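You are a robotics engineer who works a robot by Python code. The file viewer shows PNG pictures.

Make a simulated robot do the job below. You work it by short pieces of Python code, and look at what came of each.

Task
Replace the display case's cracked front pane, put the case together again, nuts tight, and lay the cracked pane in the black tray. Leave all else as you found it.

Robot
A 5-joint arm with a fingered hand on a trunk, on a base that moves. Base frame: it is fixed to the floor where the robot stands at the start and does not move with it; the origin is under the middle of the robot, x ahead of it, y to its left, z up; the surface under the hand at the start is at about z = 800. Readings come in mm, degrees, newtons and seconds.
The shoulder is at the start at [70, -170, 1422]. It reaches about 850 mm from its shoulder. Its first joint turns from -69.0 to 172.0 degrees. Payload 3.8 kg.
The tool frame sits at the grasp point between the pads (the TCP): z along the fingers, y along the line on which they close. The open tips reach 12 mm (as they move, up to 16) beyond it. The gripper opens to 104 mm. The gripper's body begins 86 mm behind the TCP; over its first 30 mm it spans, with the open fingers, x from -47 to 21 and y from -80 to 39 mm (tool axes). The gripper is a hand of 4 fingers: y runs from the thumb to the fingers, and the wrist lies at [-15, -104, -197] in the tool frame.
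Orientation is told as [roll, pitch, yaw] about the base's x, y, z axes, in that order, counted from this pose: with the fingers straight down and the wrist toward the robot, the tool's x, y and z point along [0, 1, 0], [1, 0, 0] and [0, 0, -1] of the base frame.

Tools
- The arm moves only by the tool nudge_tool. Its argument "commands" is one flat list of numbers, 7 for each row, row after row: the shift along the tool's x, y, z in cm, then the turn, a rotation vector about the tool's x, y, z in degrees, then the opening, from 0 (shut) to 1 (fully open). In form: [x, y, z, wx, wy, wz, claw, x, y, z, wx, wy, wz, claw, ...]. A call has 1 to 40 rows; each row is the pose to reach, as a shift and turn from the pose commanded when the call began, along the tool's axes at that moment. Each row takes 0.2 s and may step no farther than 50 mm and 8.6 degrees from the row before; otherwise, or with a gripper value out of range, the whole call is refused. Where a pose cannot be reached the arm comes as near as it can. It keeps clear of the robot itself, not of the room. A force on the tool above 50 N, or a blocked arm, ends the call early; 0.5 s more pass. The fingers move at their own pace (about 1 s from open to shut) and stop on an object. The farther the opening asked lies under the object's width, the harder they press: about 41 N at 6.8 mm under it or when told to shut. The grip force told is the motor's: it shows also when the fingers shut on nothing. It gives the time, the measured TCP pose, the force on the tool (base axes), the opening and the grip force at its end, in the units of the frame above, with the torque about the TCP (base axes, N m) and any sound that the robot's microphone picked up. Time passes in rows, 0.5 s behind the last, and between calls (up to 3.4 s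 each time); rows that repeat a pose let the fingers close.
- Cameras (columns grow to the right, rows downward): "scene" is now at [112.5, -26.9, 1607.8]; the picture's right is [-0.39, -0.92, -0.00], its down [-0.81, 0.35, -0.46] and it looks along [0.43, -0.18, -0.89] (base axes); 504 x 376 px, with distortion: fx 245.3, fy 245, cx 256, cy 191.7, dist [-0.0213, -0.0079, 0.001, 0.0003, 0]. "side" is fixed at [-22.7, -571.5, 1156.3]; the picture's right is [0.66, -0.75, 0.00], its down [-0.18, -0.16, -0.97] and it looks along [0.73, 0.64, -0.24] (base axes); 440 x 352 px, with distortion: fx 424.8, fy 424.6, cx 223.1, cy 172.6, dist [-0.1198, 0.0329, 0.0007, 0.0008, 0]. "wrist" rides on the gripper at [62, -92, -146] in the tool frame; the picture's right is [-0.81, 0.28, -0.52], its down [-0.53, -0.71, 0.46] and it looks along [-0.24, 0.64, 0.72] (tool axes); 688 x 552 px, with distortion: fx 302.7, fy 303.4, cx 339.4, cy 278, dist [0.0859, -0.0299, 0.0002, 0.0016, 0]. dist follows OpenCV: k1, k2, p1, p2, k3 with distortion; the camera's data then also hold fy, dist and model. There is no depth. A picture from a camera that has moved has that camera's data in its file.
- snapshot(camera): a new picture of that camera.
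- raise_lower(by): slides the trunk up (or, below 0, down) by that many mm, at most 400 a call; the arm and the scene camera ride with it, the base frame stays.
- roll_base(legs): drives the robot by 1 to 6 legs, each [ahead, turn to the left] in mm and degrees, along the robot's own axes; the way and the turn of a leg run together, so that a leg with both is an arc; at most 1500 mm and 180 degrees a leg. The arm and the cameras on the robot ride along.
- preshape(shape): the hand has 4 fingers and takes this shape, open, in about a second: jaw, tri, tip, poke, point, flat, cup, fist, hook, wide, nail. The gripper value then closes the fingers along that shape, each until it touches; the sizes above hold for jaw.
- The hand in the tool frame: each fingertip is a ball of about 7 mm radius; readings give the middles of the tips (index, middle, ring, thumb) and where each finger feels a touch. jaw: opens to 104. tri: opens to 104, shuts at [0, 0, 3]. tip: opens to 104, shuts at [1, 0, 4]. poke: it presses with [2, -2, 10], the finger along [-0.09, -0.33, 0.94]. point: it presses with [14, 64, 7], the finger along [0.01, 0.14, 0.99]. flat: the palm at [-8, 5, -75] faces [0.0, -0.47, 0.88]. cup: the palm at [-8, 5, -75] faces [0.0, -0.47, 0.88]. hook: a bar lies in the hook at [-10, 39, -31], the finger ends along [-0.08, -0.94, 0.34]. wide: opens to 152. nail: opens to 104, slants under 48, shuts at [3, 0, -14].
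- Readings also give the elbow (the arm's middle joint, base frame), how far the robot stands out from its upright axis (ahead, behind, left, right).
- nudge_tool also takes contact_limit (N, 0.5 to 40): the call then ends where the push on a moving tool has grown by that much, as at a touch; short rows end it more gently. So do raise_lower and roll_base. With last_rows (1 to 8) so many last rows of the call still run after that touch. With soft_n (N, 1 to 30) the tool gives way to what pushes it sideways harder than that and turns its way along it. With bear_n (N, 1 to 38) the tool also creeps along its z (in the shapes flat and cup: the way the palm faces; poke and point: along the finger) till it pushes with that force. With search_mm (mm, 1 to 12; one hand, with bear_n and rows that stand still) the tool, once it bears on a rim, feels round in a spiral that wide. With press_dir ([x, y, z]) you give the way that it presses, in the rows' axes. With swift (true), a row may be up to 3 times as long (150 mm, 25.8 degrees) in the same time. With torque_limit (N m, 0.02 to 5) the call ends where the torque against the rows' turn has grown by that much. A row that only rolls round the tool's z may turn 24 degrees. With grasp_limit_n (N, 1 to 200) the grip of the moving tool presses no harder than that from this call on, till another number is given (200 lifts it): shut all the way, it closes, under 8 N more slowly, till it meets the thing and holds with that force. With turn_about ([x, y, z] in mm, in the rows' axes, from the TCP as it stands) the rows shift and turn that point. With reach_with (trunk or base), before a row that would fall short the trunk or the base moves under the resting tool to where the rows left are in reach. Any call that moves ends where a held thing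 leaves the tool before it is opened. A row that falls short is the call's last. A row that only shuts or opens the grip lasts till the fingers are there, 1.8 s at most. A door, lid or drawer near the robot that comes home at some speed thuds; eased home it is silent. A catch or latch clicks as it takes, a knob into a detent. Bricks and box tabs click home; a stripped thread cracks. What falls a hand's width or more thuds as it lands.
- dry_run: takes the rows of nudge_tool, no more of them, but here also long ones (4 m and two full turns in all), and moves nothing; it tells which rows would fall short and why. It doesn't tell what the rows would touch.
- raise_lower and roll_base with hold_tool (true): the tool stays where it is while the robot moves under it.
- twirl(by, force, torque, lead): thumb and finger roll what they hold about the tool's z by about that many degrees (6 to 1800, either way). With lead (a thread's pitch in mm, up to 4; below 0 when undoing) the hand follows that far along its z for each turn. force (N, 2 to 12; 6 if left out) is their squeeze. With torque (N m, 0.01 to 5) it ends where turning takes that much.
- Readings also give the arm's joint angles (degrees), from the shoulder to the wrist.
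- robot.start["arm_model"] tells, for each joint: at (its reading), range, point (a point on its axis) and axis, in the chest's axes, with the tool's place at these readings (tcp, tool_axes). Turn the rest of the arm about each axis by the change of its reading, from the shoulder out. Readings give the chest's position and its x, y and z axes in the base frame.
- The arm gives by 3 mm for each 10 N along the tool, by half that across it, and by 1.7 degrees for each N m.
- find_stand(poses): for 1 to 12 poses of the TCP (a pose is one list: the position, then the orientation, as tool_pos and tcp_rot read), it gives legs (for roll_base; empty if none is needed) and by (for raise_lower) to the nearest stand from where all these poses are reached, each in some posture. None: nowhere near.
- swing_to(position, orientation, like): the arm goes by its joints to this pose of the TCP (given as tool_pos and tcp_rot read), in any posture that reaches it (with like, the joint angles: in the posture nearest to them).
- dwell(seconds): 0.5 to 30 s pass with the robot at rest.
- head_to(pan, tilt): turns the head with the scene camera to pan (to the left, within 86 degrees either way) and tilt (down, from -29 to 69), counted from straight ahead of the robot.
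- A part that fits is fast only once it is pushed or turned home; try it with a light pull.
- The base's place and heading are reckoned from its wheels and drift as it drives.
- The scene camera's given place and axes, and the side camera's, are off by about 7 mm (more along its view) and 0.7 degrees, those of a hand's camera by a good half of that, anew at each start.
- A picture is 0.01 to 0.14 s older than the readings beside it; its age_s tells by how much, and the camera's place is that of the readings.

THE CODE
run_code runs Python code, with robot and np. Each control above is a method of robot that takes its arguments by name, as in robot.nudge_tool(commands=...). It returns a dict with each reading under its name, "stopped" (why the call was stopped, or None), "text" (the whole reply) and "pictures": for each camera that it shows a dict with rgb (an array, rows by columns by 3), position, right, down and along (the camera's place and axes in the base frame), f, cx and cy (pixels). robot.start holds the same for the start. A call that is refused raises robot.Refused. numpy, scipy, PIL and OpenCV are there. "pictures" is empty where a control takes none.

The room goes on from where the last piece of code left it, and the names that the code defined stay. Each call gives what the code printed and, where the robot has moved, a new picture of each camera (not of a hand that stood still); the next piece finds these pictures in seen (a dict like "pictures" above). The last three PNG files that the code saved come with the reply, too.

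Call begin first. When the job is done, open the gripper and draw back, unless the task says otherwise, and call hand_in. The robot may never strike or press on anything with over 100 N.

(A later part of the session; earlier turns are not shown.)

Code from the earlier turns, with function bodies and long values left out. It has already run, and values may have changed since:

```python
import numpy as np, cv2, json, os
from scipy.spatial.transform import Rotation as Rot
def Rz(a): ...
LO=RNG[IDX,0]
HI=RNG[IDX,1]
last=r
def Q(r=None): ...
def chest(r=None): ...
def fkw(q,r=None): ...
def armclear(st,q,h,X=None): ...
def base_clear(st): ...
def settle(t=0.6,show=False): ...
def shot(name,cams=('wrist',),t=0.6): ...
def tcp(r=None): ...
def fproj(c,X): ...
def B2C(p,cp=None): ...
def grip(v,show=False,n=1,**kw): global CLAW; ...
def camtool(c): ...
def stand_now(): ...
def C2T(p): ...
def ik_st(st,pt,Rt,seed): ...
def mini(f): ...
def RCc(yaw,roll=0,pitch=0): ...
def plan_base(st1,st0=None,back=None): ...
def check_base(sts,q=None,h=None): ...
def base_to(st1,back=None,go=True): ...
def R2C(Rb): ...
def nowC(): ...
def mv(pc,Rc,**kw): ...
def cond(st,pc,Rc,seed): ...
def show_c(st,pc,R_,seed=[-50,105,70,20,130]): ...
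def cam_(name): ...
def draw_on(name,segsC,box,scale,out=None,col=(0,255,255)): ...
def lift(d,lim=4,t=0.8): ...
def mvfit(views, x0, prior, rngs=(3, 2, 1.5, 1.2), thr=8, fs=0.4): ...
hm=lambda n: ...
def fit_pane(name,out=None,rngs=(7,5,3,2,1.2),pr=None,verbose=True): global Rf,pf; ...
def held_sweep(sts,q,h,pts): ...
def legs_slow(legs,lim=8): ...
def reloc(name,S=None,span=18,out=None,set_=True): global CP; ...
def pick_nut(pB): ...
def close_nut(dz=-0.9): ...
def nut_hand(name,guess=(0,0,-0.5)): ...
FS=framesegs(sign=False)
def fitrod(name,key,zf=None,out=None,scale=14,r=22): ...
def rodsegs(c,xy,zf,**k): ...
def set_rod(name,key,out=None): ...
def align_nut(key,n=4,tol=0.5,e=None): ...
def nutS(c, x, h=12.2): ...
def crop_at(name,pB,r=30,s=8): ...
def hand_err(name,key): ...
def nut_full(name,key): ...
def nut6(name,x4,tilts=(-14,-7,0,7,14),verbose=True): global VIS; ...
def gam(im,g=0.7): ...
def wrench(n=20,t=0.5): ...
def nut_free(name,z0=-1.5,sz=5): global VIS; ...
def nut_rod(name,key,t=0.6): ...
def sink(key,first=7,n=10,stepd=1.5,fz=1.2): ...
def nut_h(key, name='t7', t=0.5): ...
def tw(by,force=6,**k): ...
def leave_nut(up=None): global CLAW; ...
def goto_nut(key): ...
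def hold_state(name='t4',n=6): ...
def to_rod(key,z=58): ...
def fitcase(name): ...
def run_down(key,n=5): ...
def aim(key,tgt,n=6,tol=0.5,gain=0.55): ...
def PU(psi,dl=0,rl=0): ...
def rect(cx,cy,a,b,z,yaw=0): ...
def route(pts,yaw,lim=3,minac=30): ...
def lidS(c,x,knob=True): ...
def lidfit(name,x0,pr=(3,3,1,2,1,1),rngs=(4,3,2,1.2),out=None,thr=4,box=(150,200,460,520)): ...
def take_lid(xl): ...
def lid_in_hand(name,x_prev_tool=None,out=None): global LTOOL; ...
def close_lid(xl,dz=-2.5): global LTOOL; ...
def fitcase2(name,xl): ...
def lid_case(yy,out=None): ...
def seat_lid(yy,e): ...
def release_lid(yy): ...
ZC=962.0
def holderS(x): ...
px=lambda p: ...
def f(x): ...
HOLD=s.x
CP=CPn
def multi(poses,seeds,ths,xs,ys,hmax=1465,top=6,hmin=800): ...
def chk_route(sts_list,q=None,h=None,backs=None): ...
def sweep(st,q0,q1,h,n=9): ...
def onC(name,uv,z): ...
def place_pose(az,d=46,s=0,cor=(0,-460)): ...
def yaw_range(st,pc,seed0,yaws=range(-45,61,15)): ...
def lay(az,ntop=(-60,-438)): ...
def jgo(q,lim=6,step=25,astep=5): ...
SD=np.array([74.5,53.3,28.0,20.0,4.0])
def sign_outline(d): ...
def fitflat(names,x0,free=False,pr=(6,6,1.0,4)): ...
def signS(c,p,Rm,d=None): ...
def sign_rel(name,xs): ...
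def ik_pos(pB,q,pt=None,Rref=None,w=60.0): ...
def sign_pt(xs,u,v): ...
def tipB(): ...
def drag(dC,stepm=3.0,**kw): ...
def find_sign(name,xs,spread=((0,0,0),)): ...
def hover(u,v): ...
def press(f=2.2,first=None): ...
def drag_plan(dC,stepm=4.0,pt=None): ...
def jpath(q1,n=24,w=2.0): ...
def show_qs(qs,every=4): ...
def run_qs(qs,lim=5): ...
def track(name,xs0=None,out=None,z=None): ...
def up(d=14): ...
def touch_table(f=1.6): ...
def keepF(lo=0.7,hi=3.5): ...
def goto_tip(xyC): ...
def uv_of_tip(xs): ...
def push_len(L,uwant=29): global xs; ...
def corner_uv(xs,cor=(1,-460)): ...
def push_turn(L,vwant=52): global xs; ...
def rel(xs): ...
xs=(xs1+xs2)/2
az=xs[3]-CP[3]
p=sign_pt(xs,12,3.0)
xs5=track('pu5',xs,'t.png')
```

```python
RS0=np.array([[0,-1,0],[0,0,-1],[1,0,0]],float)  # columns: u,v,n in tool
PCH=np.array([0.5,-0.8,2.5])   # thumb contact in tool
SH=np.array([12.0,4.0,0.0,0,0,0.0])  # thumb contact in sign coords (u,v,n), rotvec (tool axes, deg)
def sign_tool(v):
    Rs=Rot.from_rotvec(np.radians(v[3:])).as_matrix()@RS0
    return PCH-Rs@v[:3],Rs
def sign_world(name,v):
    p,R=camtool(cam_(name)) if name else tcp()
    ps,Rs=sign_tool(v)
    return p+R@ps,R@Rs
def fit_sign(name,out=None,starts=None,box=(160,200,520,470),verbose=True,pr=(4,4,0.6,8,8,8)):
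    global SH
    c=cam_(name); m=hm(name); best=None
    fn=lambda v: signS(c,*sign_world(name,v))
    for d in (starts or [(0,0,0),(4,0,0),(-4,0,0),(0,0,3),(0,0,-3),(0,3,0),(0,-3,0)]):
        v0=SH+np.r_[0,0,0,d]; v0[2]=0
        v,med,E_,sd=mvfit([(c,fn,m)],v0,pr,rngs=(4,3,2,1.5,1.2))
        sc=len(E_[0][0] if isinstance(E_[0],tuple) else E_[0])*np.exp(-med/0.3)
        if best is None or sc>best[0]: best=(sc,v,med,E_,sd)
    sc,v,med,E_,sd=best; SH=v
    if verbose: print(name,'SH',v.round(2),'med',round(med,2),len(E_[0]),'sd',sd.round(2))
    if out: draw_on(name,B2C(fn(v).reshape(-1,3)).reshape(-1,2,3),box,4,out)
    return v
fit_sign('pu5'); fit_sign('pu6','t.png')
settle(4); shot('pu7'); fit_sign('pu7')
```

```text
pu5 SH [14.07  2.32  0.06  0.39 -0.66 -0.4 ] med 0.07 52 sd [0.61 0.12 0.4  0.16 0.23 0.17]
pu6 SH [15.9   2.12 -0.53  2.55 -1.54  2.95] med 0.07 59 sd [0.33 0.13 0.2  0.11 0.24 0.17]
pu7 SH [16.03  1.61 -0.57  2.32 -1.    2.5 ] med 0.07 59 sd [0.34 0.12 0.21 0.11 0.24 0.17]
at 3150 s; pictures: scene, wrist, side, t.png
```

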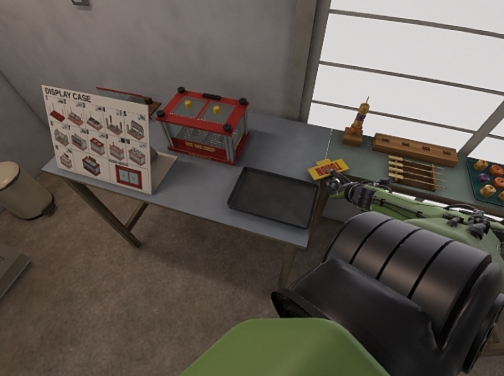

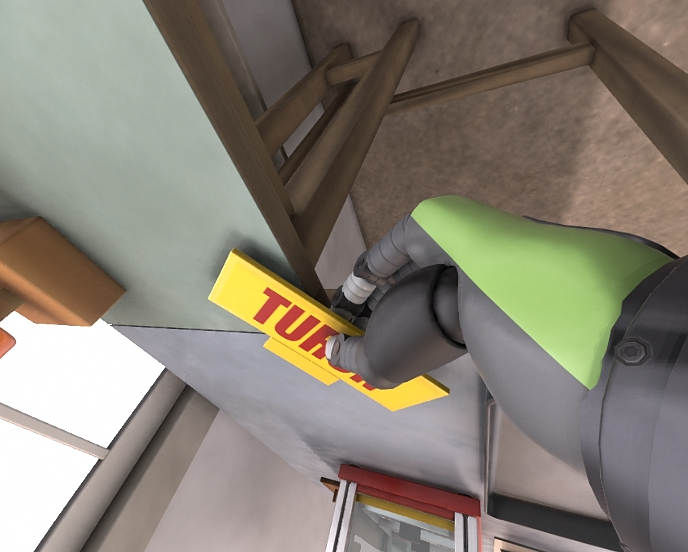

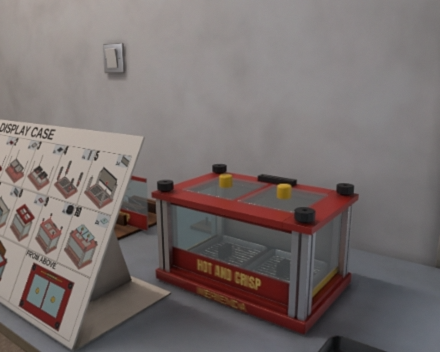

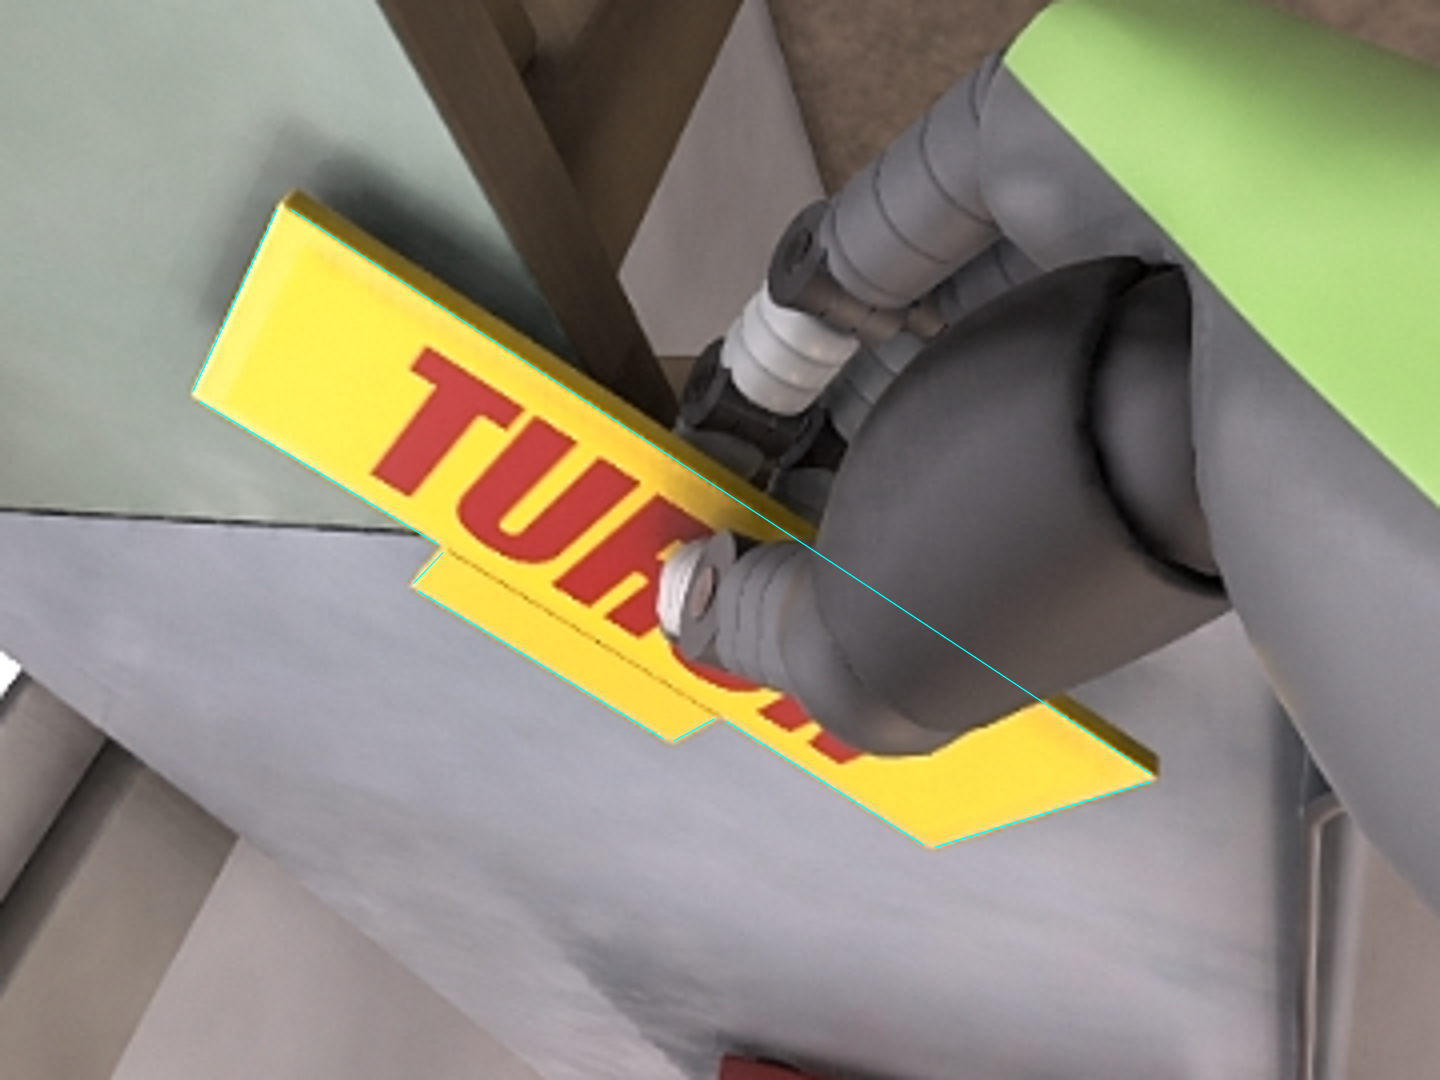

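```python
lift(1470-chest()[0][2],4); print(last['width'],last.get('touch'))
print(mini(cond)[:1500]); print(mini(multi)[:1500]); print(mini(held_sweep)[:900])
for stt in [(-220,-400,45),(-260,-400,45),(-240,-430,45),(-220,-440,50),(-260,-440,45),(-200,-360,40),(-240,-360,40),(-180,-400,50)]:
    print(stt,[show_c(stt,np.array([75,0,50.]),RCc(0),[40,26,60,-71,34])], ik_st(stt,C2T(np.array([75,0,50.])),RCc(0),[40,26,60,-71,34])[0])
```

```text
z [ -25.2 -492.4   22.4] F [0.28, -0.26, -0.41] M [-0.01, 0.0, -0.02] 
4.3 [[7.9, 2.9, 3.0], [-8.7, 2.4, 3.3], None, [-0.3, -0.9, 1.4]]
('q', 'h')=ik_st(st,C2T(pc),Rc,seed); IF_NOT_NONE q; RET None; g=[]; dq=0; d=FOR ((3, 0, 0), (0, 3, 0)); ('q2', 'h2')=ik_st(st,C2T((np.array(pc)+d)),Rc,q); IF_NOT_NONE q2; ^; RET None; g.append(((h2-h)/3)); dq=max(dq,(np.abs((q2-q)).max()/3)); J; ^; RET [q,h,np.array(g),dq]
out=[]; th=FOR ths; x=FOR xs; y=FOR ys; st=np.array([x,y,th],float); bc=base_clear(st); IF_FALSE (bcbool(<)40); J; res=[]; pc=FOR zip(poses,seeds); Rc=^; sd=^; q=ik_st(st,C2T(pc),Rc,sd); h=^; IF_NONE q; IF_TRUE (hbool(>)hmax); IF_FALSE (hbool(<)hmin); ?; J; q=(((q+180)%360)-180); mg=np.minimum((q-LO),(HI-q)).min(); IF_FALSE (mgbool(<)8); ?; J; res.append([mg,h,q]); J; ?; #MAKE_FUNCTION; min([<code>(res()),st,bc,res]); J; out.append; J; ?; J; ?; #MAKE_FUNCTION; #CALL_KW; ('key',); o=FOR out[None:top]; #SWAP; #SWAP; r=FOR []; #LIST_APPEND; J; [round(r[1]),r[2].round().tolist()]; #SWAP; r=r; print(o[1],'mg',round(o[0]),'bc',round(o[2]),o[3]); J; <code>; RET out; #SWAP; out.sort; #SWAP; r=?; #RERAISE
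out=[]; s=FOR sts; ('p', 'R')=fk5(q); _=^; Rb=Rz(s[2]); P_=held_pts(((Rb@p)+[s[0],s[1],h]),(Rb@R),pf,Rf,pts); #CALL_INTRINSIC_1INTRINSIC_LIST_TO_TUPLE; out.append((P_.mean(0)-CT0)); J; ^; out=np.array(out); print('held: sheet',out[[:,0]].min().round(),'max x',out[[:,1]].max().round(),'centre from',out[[0,2:None]].round(),'to',out[[-1,2:None]].round(),'x range',out[[:,2]].min().round(),out[[:,2]].max().round(),'y',out[[:,3]].min().round(),out[[:,3]].max().round()); RET None
(-220, -400, 45) ['None'] None
(-260, -400, 45) ['None'] None
(-240, -430, 45) ['None'] None
(-220, -440, 50) ['None'] None
(-260, -440, 45) ['None'] None
(-200, -360, 40) ['None'] None
(-240, -360, 40) ['None'] None
(-180, -400, 50) ['h1408 g3.8 mg40 ac142 bc109'] [ 31.91  27.57  69.84 -75.24  40.79]
at 3162 s; pictures: scene, wrist, side
```

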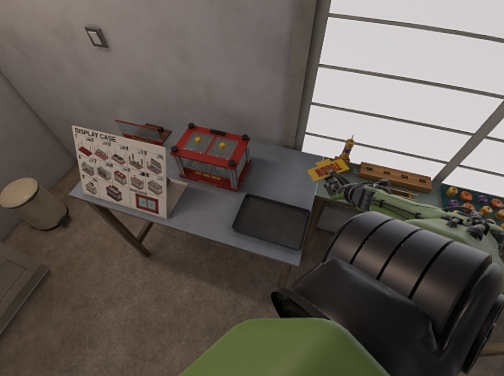

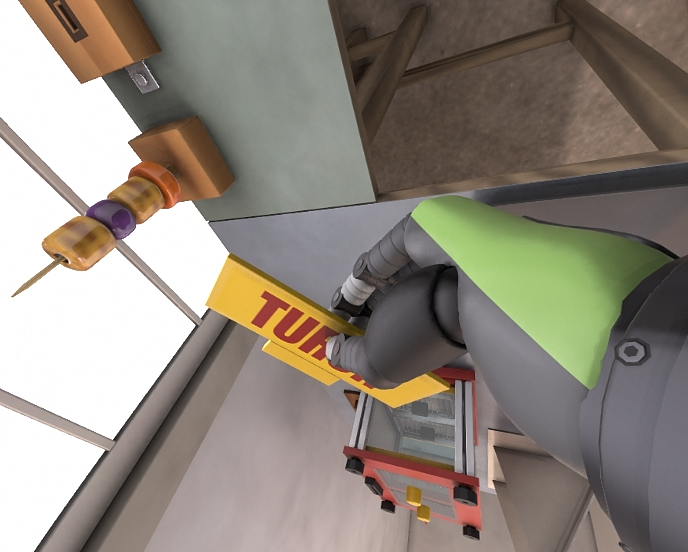

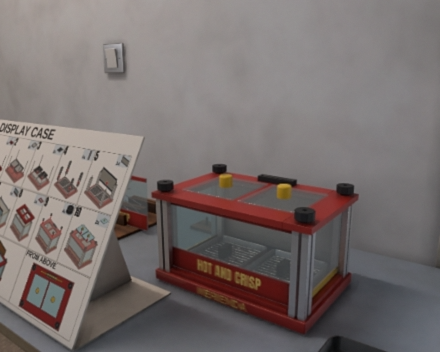

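```python
import time
t0=time.time()
pcS=np.array([75,0,50.]); res=[]
seeds=[[40,26,60,-71,34],[21,40,80,-71,82],[-50,105,70,20,130],[0,60,100,-70,80],[60,20,80,-70,10]]
for th in range(-30,100,15):
    for x in range(-330,-60,30):
        for y in range(-600,260,40):
            st=np.array([x,y,th],float); bc=base_clear(st)
            if bc<35: continue
            # shoulder distance filter
            sh=st[:2]+Rz(th)[:2,:2]@np.array([70,-170])
            dd=np.linalg.norm(C2T(pcS)[:2]-sh)
            if dd>760: continue
            seen_=[]
            for sd in seeds[:3]:
                c_=cond(st,pcS,RCc(0),sd)
                if c_ is None: continue
                q,h,g,dq=c_; q=(q+180)%360-180
                if any(np.abs(q-s).max()<1 for s in seen_): continue
                seen_.append(q)
                mg=np.minimum(q-LO,HI-q).min()
                if mg<12 or h>1440 or h<700: continue
                res.append((np.linalg.norm(g),st,q,h,mg,bc,dq,g,armclear(st,q,h).min()))
    if time.time()-t0>200: print('cut at',th); break
res.sort(key=lambda r:r[0])
print(len(res),time.time()-t0)
for r in res[:30]: print('g %.1f'%r[0],r[1],r[2].round(),'h',round(r[3]),'mg',round(r[4]),'bc',round(r[5]),'dq %.2f'%r[6],r[7].round(1),'ac',round(r[8]))
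```

```text
20 127.5204508304596
g 3.3 [-270. -440.   60.] [ 53.  36.  23. -51.  36.] h 1414 mg 21 bc 139 dq 0.50 [-2.6 -2. ] ac 142
g 3.5 [-150. -480.   60.] [ 29.  32.  73. -80.  50.] h 1406 mg 35 bc 47 dq 0.51 [ 0.4 -3.4] ac 142
g 3.5 [-180. -480.   60.] [ 33.  32.  63. -74.  48.] h 1411 mg 41 bc 73 dq 0.52 [-0.1 -3.5] ac 142
g 3.7 [-240. -560.   75.] [ 52.  43.  22. -54.  45.] h 1401 mg 20 bc 111 dq 0.47 [-2.8 -2.4] ac 142
g 3.9 [-180. -360.   45.] [ 32.  25.  71. -74.  37.] h 1412 mg 41 bc 128 dq 0.63 [ 0.2 -3.9] ac 142
g 3.9 [-180. -600.   75.] [ 40.  39.  46. -70.  54.] h 1402 mg 44 bc 42 dq 0.55 [-1.2 -3.7] ac 142
g 4.0 [-210. -480.   60.] [ 40.  33.  54. -70.  44.] h 1400 mg 45 bc 99 dq 0.60 [-0.8 -3.9] ac 142
g 4.1 [-210. -360.   45.] [ 37.  25.  61. -69.  35.] h 1413 mg 46 bc 152 dq 0.66 [-0.3 -4.1] ac 142
g 4.1 [-150. -360.   45.] [ 27.  25.  82. -81.  39.] h 1399 mg 34 bc 98 dq 0.64 [ 0.6 -4. ] ac 142
g 4.4 [-120. -240.   30.] [ 22.  18.  86. -75.  28.] h 1436 mg 40 bc 82 dq 0.77 [ 0.7 -4.4] ac 136
g 4.6 [-120. -360.   45.] [ 25.  25.  92. -89.  40.] h 1375 mg 26 bc 68 dq 0.71 [ 0.9 -4.5] ac 142
g 4.8 [ -90. -240.   30.] [ 19.  18.  96. -83.  29.] h 1410 mg 32 bc 52 dq 0.82 [ 0.9 -4.7] ac 133
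g 5.0 [-300. -320.   45.] [ 64.  30.  19. -50.  22.] h 1364 mg 17 bc 164 dq 0.67 [-4.5 -2.1] ac 142
g 5.0 [-240. -360.   45.] [ 45.  26.  51. -66.  31.] h 1392 mg 49 bc 173 dq 0.79 [-1.3 -4.8] ac 142
g 6.0 [ -90. -360.   45.] [ 24.  25. 102. -98.  40.] h 1340 mg 17 bc 38 dq 0.90 [ 1.4 -5.8] ac 142
g 6.2 [-270. -240.   30.] [ 57.  19.  32. -56.  17.] h 1380 mg 30 bc 232 dq 1.09 [-3.5 -5.1] ac 142
g 8.5 [-240. -480.   60.] [ 48.  34.  47. -70.  39.] h 1353 mg 45 bc 124 dq 1.14 [-3.2 -7.9] ac 142
g 9.3 [-90.   0. -15.] [ 40.  -9.  62. -66. -11.] h 1416 mg 14 bc 80 dq 1.74 [-0.2  9.3] ac 95
g 20.6 [-150. -160.   15.] [ 38.   9.  79. -81.  12.] h 1355 mg 32 bc 140 dq 3.06 [  0.3 -20.6] ac 101
g 24.5 [-120. -160.   15.] [ 34.   9.  89. -87.  12.] h 1339 mg 28 bc 110 dq 3.63 [  0.8 -24.5] ac 94
at 3162 s; pictures: none, as the robot has not moved
```

```python
qS=np.array([33,32,63,-74,48.])
def sign_corners(p,R,v=None):
    ps,Rs=sign_tool(SH if v is None else v)
    O=np.c_[sign_outline(SD),np.zeros(8)]
    return (O@Rs.T+ps)@R.T+p
qs=jpath(qS,30)
show_qs(qs)
for q in qs[::3]:
    p,R=fkw(q)[:2]; P_=B2C(sign_corners(p,R))
    print(np.round(q),B2C(p).round(),'sign min',P_.min(0).round(),'max',P_.max(0).round(),'z axis',R2C(R)[:,2].round(2))
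print()
for t in np.linspace(0,1,11):
    q=Q()+(qS-Q())*t
    p,R=fkw(q)[:2]; P_=B2C(sign_corners(p,R))
    print(np.round(q),B2C(p).round(),'sign min',P_.min(0).round(),'max',P_.max(0).round(),'z axis',R2C(R)[:,2].round(2))
```

```text
el min [-388. -711.  237.] max [-316. -450.  316.]
wr min [-197. -606.  114.] max [-101. -265.  306.]
tcp min [ -25. -492.  -11.] max [   3. -255.  108.]
cam min [-179. -633.   41.] max [ -84. -188.  254.]
max step 14.1 7.6 sheet [518. 348. 330. 282. 333.]
[ -28.   53.   69.    3. -118.] [ -25. -492.   23.] sign min [ -82. -558.   21.] max [  56. -411.   29.] z axis [ 0.77  0.64 -0.  ]
[ -22.   48.   71.   -4. -101.] [ -22. -468.   12.] sign min [ -63. -539.  -12.] max [  46. -390.   38.] z axis [ 0.91  0.42 -0.01]
[-16.  44.  71. -11. -84.] [ -19. -444.    1.] sign min [ -40. -510.  -44.] max [  41. -380.   44.] z axis [ 0.98  0.17 -0.09]
[ -9.  40.  71. -18. -68.] [ -16. -421.   -8.] sign min [ -45. -475.  -71.] max [  45. -374.   49.] z axis [ 0.97 -0.06 -0.23]
[ -3.  37.  70. -26. -51.] [ -14. -397.  -11.] sign min [ -60. -439.  -87.] max [  55. -367.   53.] z axis [ 0.88 -0.25 -0.39]
[  3.  36.  69. -34. -34.] [ -11. -373.   -7.] sign min [ -68. -400.  -88.] max [  63. -364.   58.] z axis [ 0.74 -0.37 -0.56]
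[ 10.  34.  68. -42. -18.] [  -8. -350.    5.] sign min [ -67. -389.  -77.] max [  61. -324.   65.] z axis [ 0.56 -0.42 -0.71]
[ 16.  34.  66. -50.  -1.] [  -5. -326.   23.] sign min [ -57. -386.  -53.] max [  51. -277.   75.] z axis [ 0.37 -0.4  -0.84]
[ 22.  33.  65. -58.  15.] [  -3. -302.   46.] sign min [ -39. -376.  -20.] max [  35. -236.   87.] z axis [ 0.21 -0.31 -0.93]
[ 27.  33.  64. -66.  32.] [   0. -278.   75.] sign min [ -16. -356.   12.] max [  14. -202.  102.] z axis [ 0.07 -0.17 -0.98]
[ 33.  32.  63. -74.  48.] [   3. -255.  108.] sign min [  -7. -327.   50.] max [   9. -178.  123.] z axis [-0.01 -0.   -1.  ]

[ -28.   53.   69.    3. -118.] [ -25. -492.   23.] sign min [ -82. -558.   21.] max [  56. -411.   29.] z axis [ 0.77  0.64 -0.  ]
[ -22.   51.   68.   -5. -101.] [   3. -488.   24.] sign min [ -38. -561.    5.] max [  70. -409.   46.] z axis [ 0.92  0.39 -0.  ]
[-15.  49.  68. -12. -84.] [  22. -484.   24.] sign min [   1. -553.  -12.] max [  82. -416.   60.] z axis [ 0.99  0.12 -0.05]
[ -9.  47.  67. -20. -68.] [  33. -475.   23.] sign min [   6. -537.  -31.] max [  94. -421.   73.] z axis [ 0.98 -0.13 -0.15]
[ -3.  44.  67. -28. -51.] [  37. -461.   22.] sign min [  -7. -512.  -47.] max [ 103. -423.   83.] z axis [ 0.89 -0.34 -0.29]
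[  3.  42.  66. -35. -35.] [  36. -439.   24.] sign min [ -17. -473.  -56.] max [ 107. -424.   89.] z axis [ 0.75 -0.47 -0.46]
[  9.  40.  65. -43. -18.] [  32. -411.   29.] sign min [ -23. -450.  -54.] max [  98. -387.   92.] z axis [ 0.57 -0.52 -0.63]
[ 15.  38.  65. -51.  -2.] [  25. -376.   39.] sign min [ -23. -437.  -40.] max [  79. -328.   95.] z axis [ 0.39 -0.48 -0.79]
[ 21.  36.  64. -59.  15.] [  18. -337.   55.] sign min [ -17. -412.  -15.] max [  53. -270.   99.] z axis [ 0.22 -0.36 -0.91]
[ 27.  34.  64. -66.  31.] [  10. -296.   78.] sign min [  -5. -374.   15.] max [  23. -220.  108.] z axis [ 0.08 -0.19 -0.98]
[ 33.  32.  63. -74.  48.] [   3. -255.  108.] sign min [  -7. -327.   50.] max [   9. -178.  123.] z axis [-0.01 -0.   -1.  ]
at 3162 s; pictures: none, as the robot has not moved
```

```python
qm=Q()+(qS-Q())*0.5
jgo(qm,step=15,astep=3); print(last['width'],last.get('touch'))
shot('s0'); fit_sign('s0')
jgo(qS,step=15,astep=3); print(last['width'],last.get('touch'))
shot('s1',('wrist','side')); fit_sign('s1','t.png')
base_to((-180,-480,60),go=False)
```

```text
t 3170.3 pos [585.8, -576.9, 985.3] rot [-59.6, 23.6, 78.9] F [1.2, 0.3, -0.8] w 4.3 g 12.1 q [2.8, 42.3, 65.9, -35.3, -34.9] h 1473.4 base [-183.0, -722.3, 65.5]  
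q [  2.8  42.3  65.9 -35.3 -35. ] tcp [  37. -439.   23.] h 1473.4 F [0.08, -0.01, -0.61]
4.3 [[7.8, 3.4, 3.0], [-7.7, 2.5, 3.2], None, [-0.1, -0.9, 1.7]]
s0 SH [14.58  1.82 -0.14  3.44 -1.54  0.63] med 0.07 53 sd [0.53 0.14 0.39 0.17 0.24 0.17]
t 3180.5 pos [525.3, -399.2, 1068.9] rot [-0.1, 0.6, 4.8] F [-0.2, 0.7, -1.3] w 1.4 g 11.7 q [33.0, 31.9, 63.1, -74.3, 48.1] h 1473.4 base [-183.0, -722.3, 65.5]  
q [ 33.1  31.9  63.1 -74.4  48. ] tcp [   2. -254.  108.] h 1473.4 F [0.07, 0.12, -0.58]
1.4 [[7.7, 2.5, 3.7], [-9.2, 3.1, 3.2], None, [0.3, -0.3, 3.0]]
s1 SH [14.49  1.81 -0.95  2.67  0.01 -0.03] med 0.07 53 sd [0.66 0.13 0.47 0.2  0.26 0.17]
legs [[0.0, 12.3], [236.2, 0.0], [0.0, -10.0]]
base clear 73 arm-sheet [235. 156. 117. 131. 103.] max C x 73 low z 108
at 3182 s; pictures: scene, wrist, side, t.png
```

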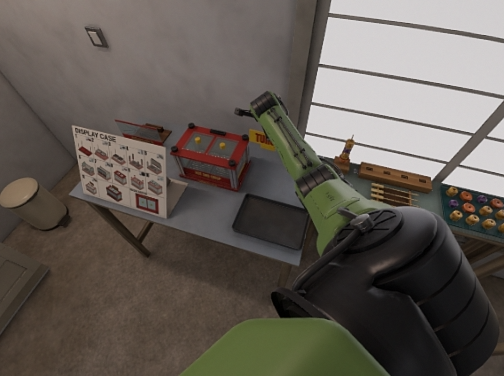

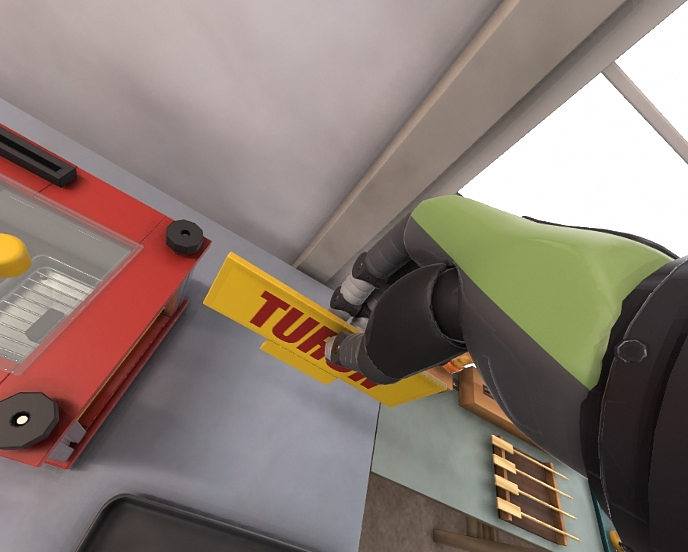

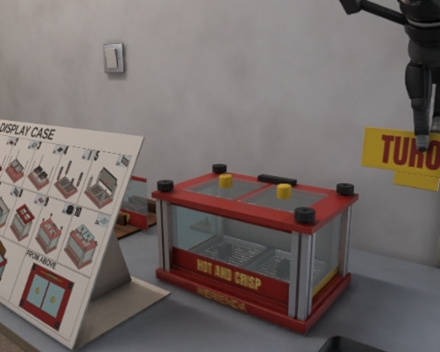

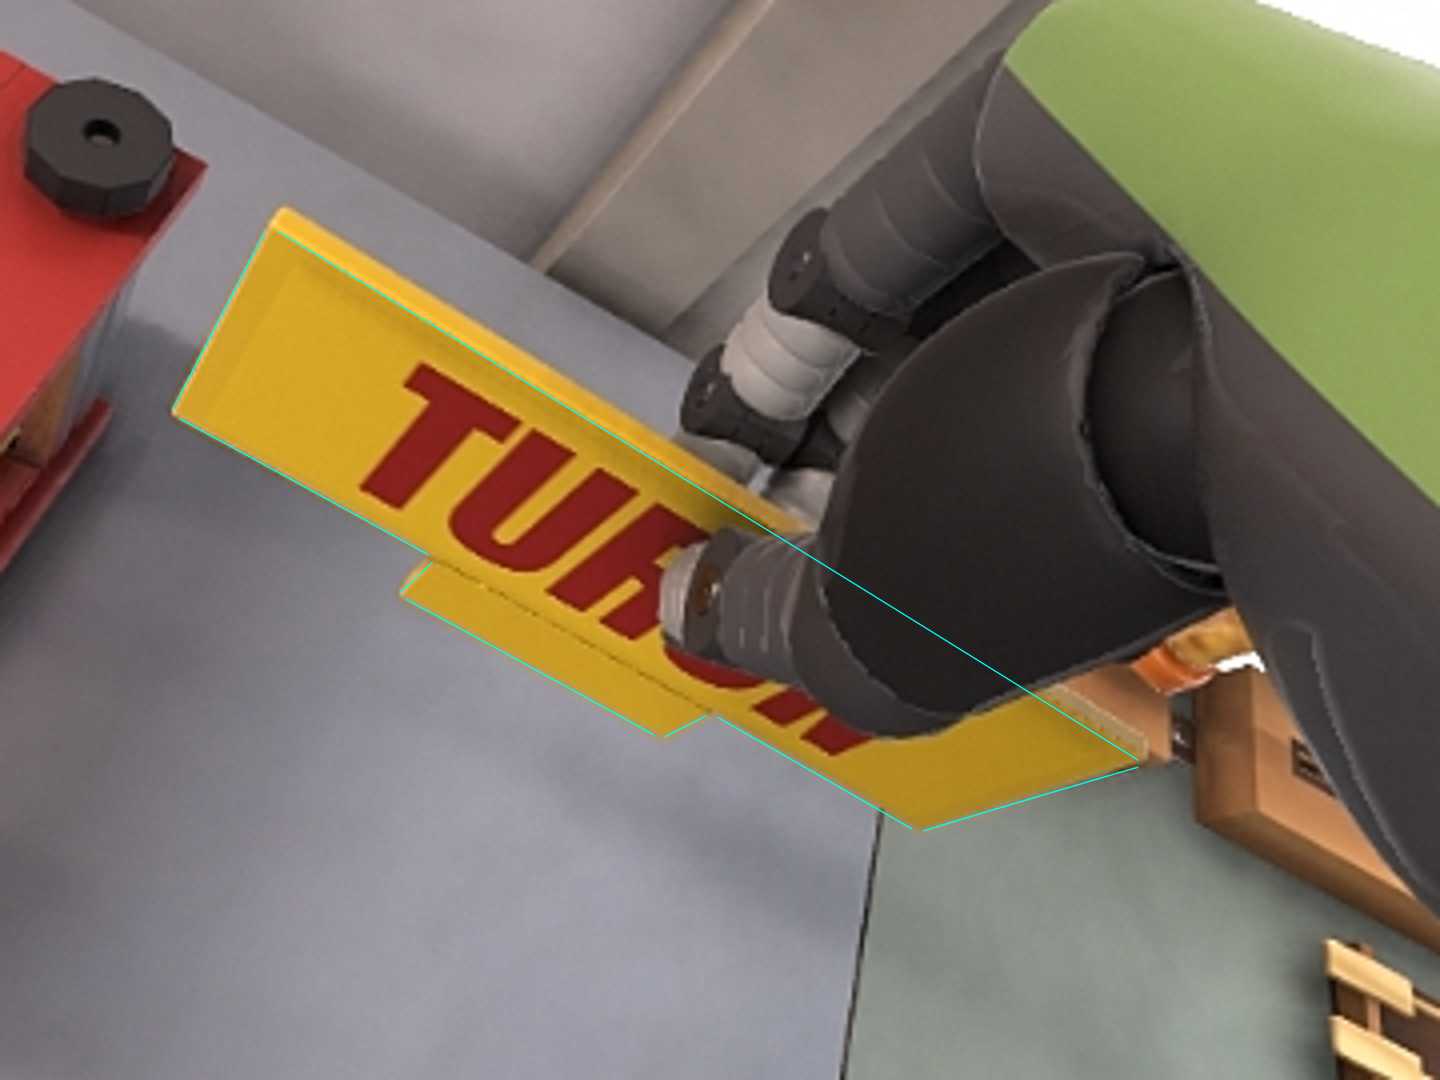

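```python
x=reloc('s1',out='t.png',set_=False)
print(mini(legs_slow)[:700]); print(mini(fitcase)[:900]); print(mini(fitcase2)[:900]); print(mini(holderS)[:700]); print(HOLD, ZC)
```

```text
s1 case [ 490.58 -156.3   962.23    7.54] med 0.17 121 shift [ 1.6 -9.5  0.1 -0.3]
('a', 'b')=FOR legs; IF_FALSE (abs(a)bool(<)0.5); IF_FALSE (abs(b)bool(<)0.1); J; #CALL_KW; r=lim(('legs', 'contact_limit'),False); IF_FALSE r['stopped']; brief(r); #RAISE_VARARGS; settle(0.6); print('stand',stand_now().round(1),'tcp',nowC()[0].round(),'F',last['mean force'],'w',last['width']); J; Halt(r['stopped']); RET None
c=cam_(name); m=hm(name).copy(); ('p', 'R')=camtool(PIC[name]['wrist']); u=fproj(c,(p+(R@(0, 2, 5)))[None])[0]; cv2.circle(m,[int(u[0]),int(u[1])],32,1,-1); #MAKE_FUNCTION; fn=<code>; #CALL_KW; ('x', 'med')=('rngs',); ('E', 'sd')=^; RET [x,med,len(E[0])]
c=cam_(name); m=hm(name).copy(); #CALL_KW; S=('knob',); poly=fproj(c,S.reshape(-1,3)); cv2.fillPoly(m,[cv2.convexHull(np.round(poly).astype(np.int32))],1); m=cv2.dilate(m,np.ones((7, 7),np.uint8)); #MAKE_FUNCTION; fn=<code>; #CALL_KW; ('x', 'med')=('rngs',); ('E', 'sd')=^; RET [x,med,len(E[0])]
('cx', 'cy')=x; ('a', 'b')=^; ('sa', 'sb')=^; zt=^; RET np.array((rect(cx,cy,a,b,zt)+rect(cx,cy,sa,sb,zt)))
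[74.86  0.67  7.84 34.72  4.15 30.48  9.4   2.39 28.73  8.07] 962.0
at 3182 s; pictures: t.png
```

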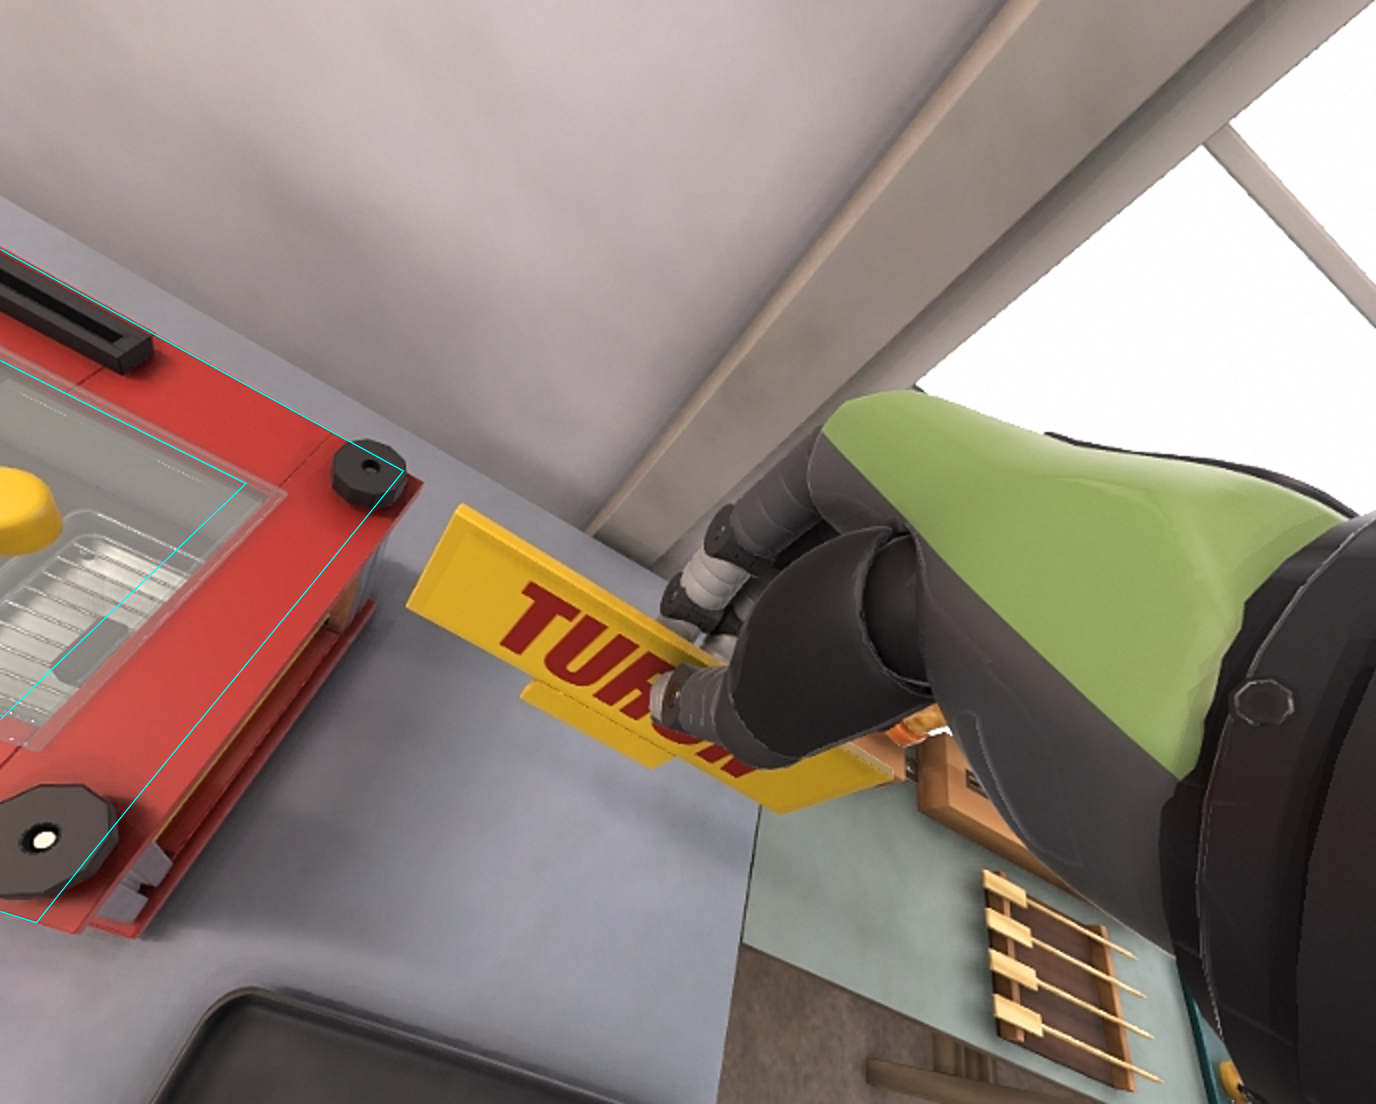

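```python
x=reloc('s1')
legs,sts=plan_base(np.array([-180,-480,60.])); print(np.round(legs,1))
check_base(sts)
legs_slow(legs)
shot('s2',('wrist','side')); fit_sign('s2'); reloc('s2',span=10,out='t.png'); print(stand_now(),nowC())
```

```text
s1 case [ 490.58 -156.3   962.23    7.54] med 0.17 121 shift [ 1.6 -9.5  0.1 -0.3]
[[  0.   12. ]
 [230.1   0. ]
 [  0.  -10. ]]
base clear 73 arm-sheet [234. 156. 117. 131. 103.] max C x 73 low z 108
stand [-258.7 -696.1   70.3] tcp [-63. -90. 108.] F [-0.12, -0.46, -0.45] w 3.5
stand [-182.2 -486.    70. ] tcp [ 15. 116. 107.] F [-0.13, -0.28, -0.26] w 4.2
stand [-183.4 -487.1   59.9] tcp [ 70.  -9. 108.] F [-0.07, 0.19, -0.27] w 4.2
s2 SH [14.49  2.29 -0.71  2.99 -1.32  3.19] med 0.07 59 sd [0.33 0.14 0.19 0.11 0.26 0.18]
s2 case [ 493.77 -152.91  961.28    7.85] med 0.24 179 shift [ 3.2  3.4 -0.8  0.3]
[-188.56 -486.25   59.63] (array([ 66.09, -12.31, 107.87]), array([[ 0.02,  1.  , -0.01],
       [ 1.  , -0.02, -0.  ],
       [-0.  , -0.01, -1.  ]]))
at 3193 s; pictures: scene, wrist, side, t.png
```

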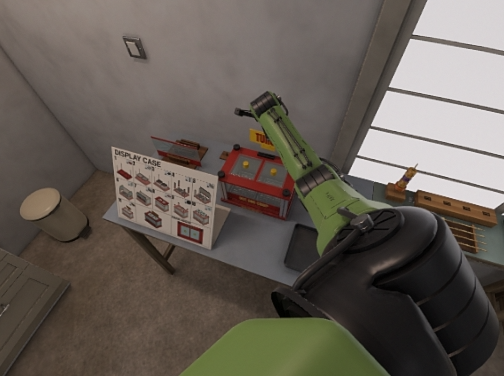

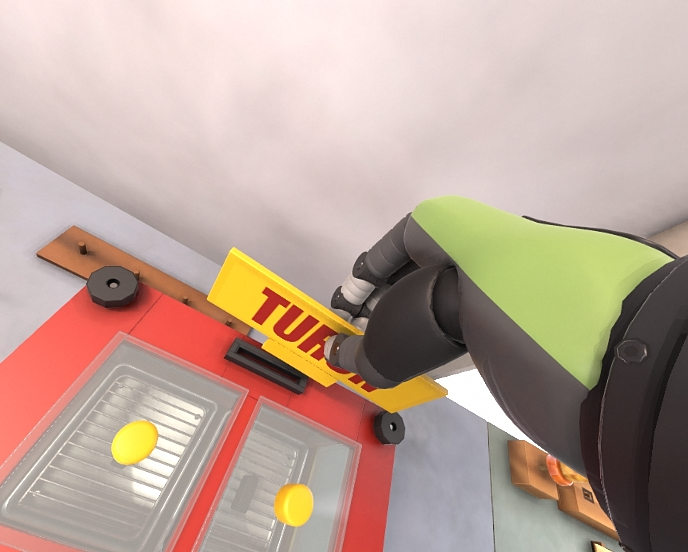

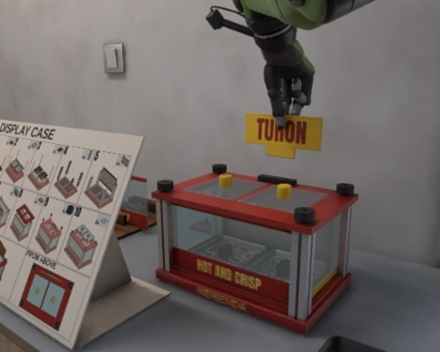

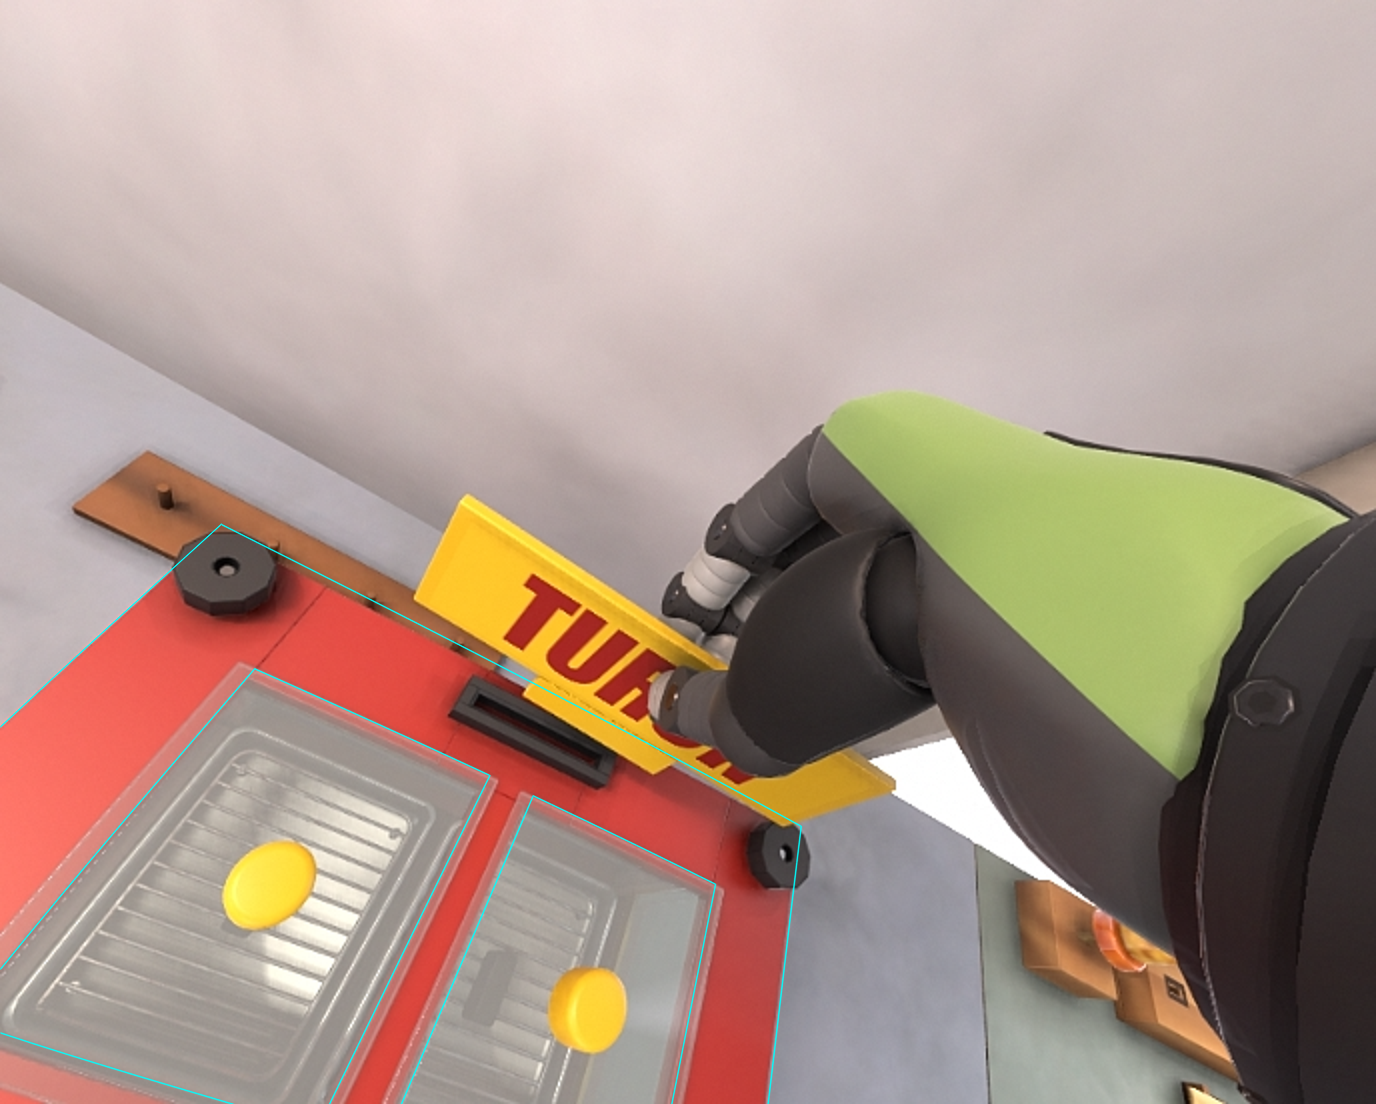

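```python
FRS=reloc.__defaults__
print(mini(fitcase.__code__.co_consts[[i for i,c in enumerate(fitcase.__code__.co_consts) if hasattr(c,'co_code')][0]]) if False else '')
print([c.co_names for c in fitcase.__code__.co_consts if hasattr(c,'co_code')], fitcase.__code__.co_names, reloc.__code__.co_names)
print(np.array(holderS(HOLD[:7])).round(1).tolist())
```

```text
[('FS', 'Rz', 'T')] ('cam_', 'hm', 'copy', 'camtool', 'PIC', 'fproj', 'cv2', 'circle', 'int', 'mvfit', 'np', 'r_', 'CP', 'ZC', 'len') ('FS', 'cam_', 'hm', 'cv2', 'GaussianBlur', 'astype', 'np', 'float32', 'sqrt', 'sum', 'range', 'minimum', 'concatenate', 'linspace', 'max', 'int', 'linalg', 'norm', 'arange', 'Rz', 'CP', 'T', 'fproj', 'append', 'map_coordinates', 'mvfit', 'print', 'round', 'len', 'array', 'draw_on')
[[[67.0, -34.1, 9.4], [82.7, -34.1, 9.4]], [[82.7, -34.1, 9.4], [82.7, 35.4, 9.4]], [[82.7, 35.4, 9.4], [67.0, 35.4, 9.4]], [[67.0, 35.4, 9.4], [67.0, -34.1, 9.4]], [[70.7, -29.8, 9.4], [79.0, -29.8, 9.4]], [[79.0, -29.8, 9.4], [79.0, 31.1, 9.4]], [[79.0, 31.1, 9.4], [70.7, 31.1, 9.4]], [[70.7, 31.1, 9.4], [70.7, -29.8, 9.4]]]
at 3193 s; pictures: none, as the robot has not moved
```

```python
HS=np.array(holderS(HOLD[:7]))
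def fit_hold(name,v=None):
    c=cam_(name); m=hm(name).copy()
    p,Rm=sign_world(name,SH if v is None else v)
    O=np.c_[sign_outline(SD),np.zeros(8)]
    for dn in (0,-2,-4.2):
        poly=fproj(c,(O+[0,0,dn])@Rm.T+p); cv2.fillPoly(m,[np.round(poly).astype(np.int32)],1)
    m=cv2.dilate(m.astype(np.uint8),np.ones((5,5),np.uint8))
    Sall=np.concatenate([np.array(FS),HS,HS])
    fn=lambda x: Sall@Rz(x[3]).T+x[:3]
    x,med,E,sd=mvfit([(c,fn,m)],np.r_[CP[:2],ZC,CP[3]],(3,3,0.5,0.7),rngs=(2.5,2,1.5,1.2))
    return x,med,len(E[0])
def meas(name,out=None,take=True):
    global CP
    if take: shot(name,('wrist','side'))
    fit_sign(name,verbose=False)
    x,med,n=fit_hold(name)
    p,Rm=sign_world(name,SH)
    Rc_=Rz(x[3]).T
    B=np.array([[SD[1]+SD[3],SD[2],-2.0],[SD[1]+SD[3],-SD[2],-2.0],[0,0,-2.0]])@Rm.T+p
    B=(B-x[:3])@Rc_.T
    Rsc=Rc_@Rm
    Rid=np.array([[0,0,-1],[0,-1,0],[-1,0,0]],float).T   # u=-z, v=-y, n=-x
    tilt=Rot.from_matrix(Rsc@Rid.T).as_rotvec(degrees=True)
    print(name,'SH',SH.round(1),'| case',(x-np.r_[CP[:2],ZC,CP[3]]).round(1),'med %.2f'%med,n,'| tab R',B[0].round(1),'L',B[1].round(1),'mid',B[:2].mean(0).round(1),'top',B[2].round(1),'tilt',tilt.round(1))
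    CP=np.array([x[0],x[1],962.1,x[3]])
    if out:
        S=np.concatenate([(np.concatenate([np.array(FS),HS])@Rz(x[3]).T+x[:3]),signS(None,p,Rm)])
        draw_on(name,B2C(S.reshape(-1,3)).reshape(-1,2,3),(190,230,460,440),6,out)
    return B,tilt
B,tilt=meas('s2','t.png',take=False)
```

```text
s2 SH [14.5  2.3 -0.7  3.  -1.3  3.2] | case [-0.1 -0.  -0.7 -0.1] med 0.27 252 | tab R [ 63.1 -36.1  47.2] L [67.2 19.3 46.2] mid [65.1 -8.4 46.7] top [ 69.5  -7.5 118. ] tilt [-0.9  3.5 -4.3]
at 3193 s; pictures: t.png
```

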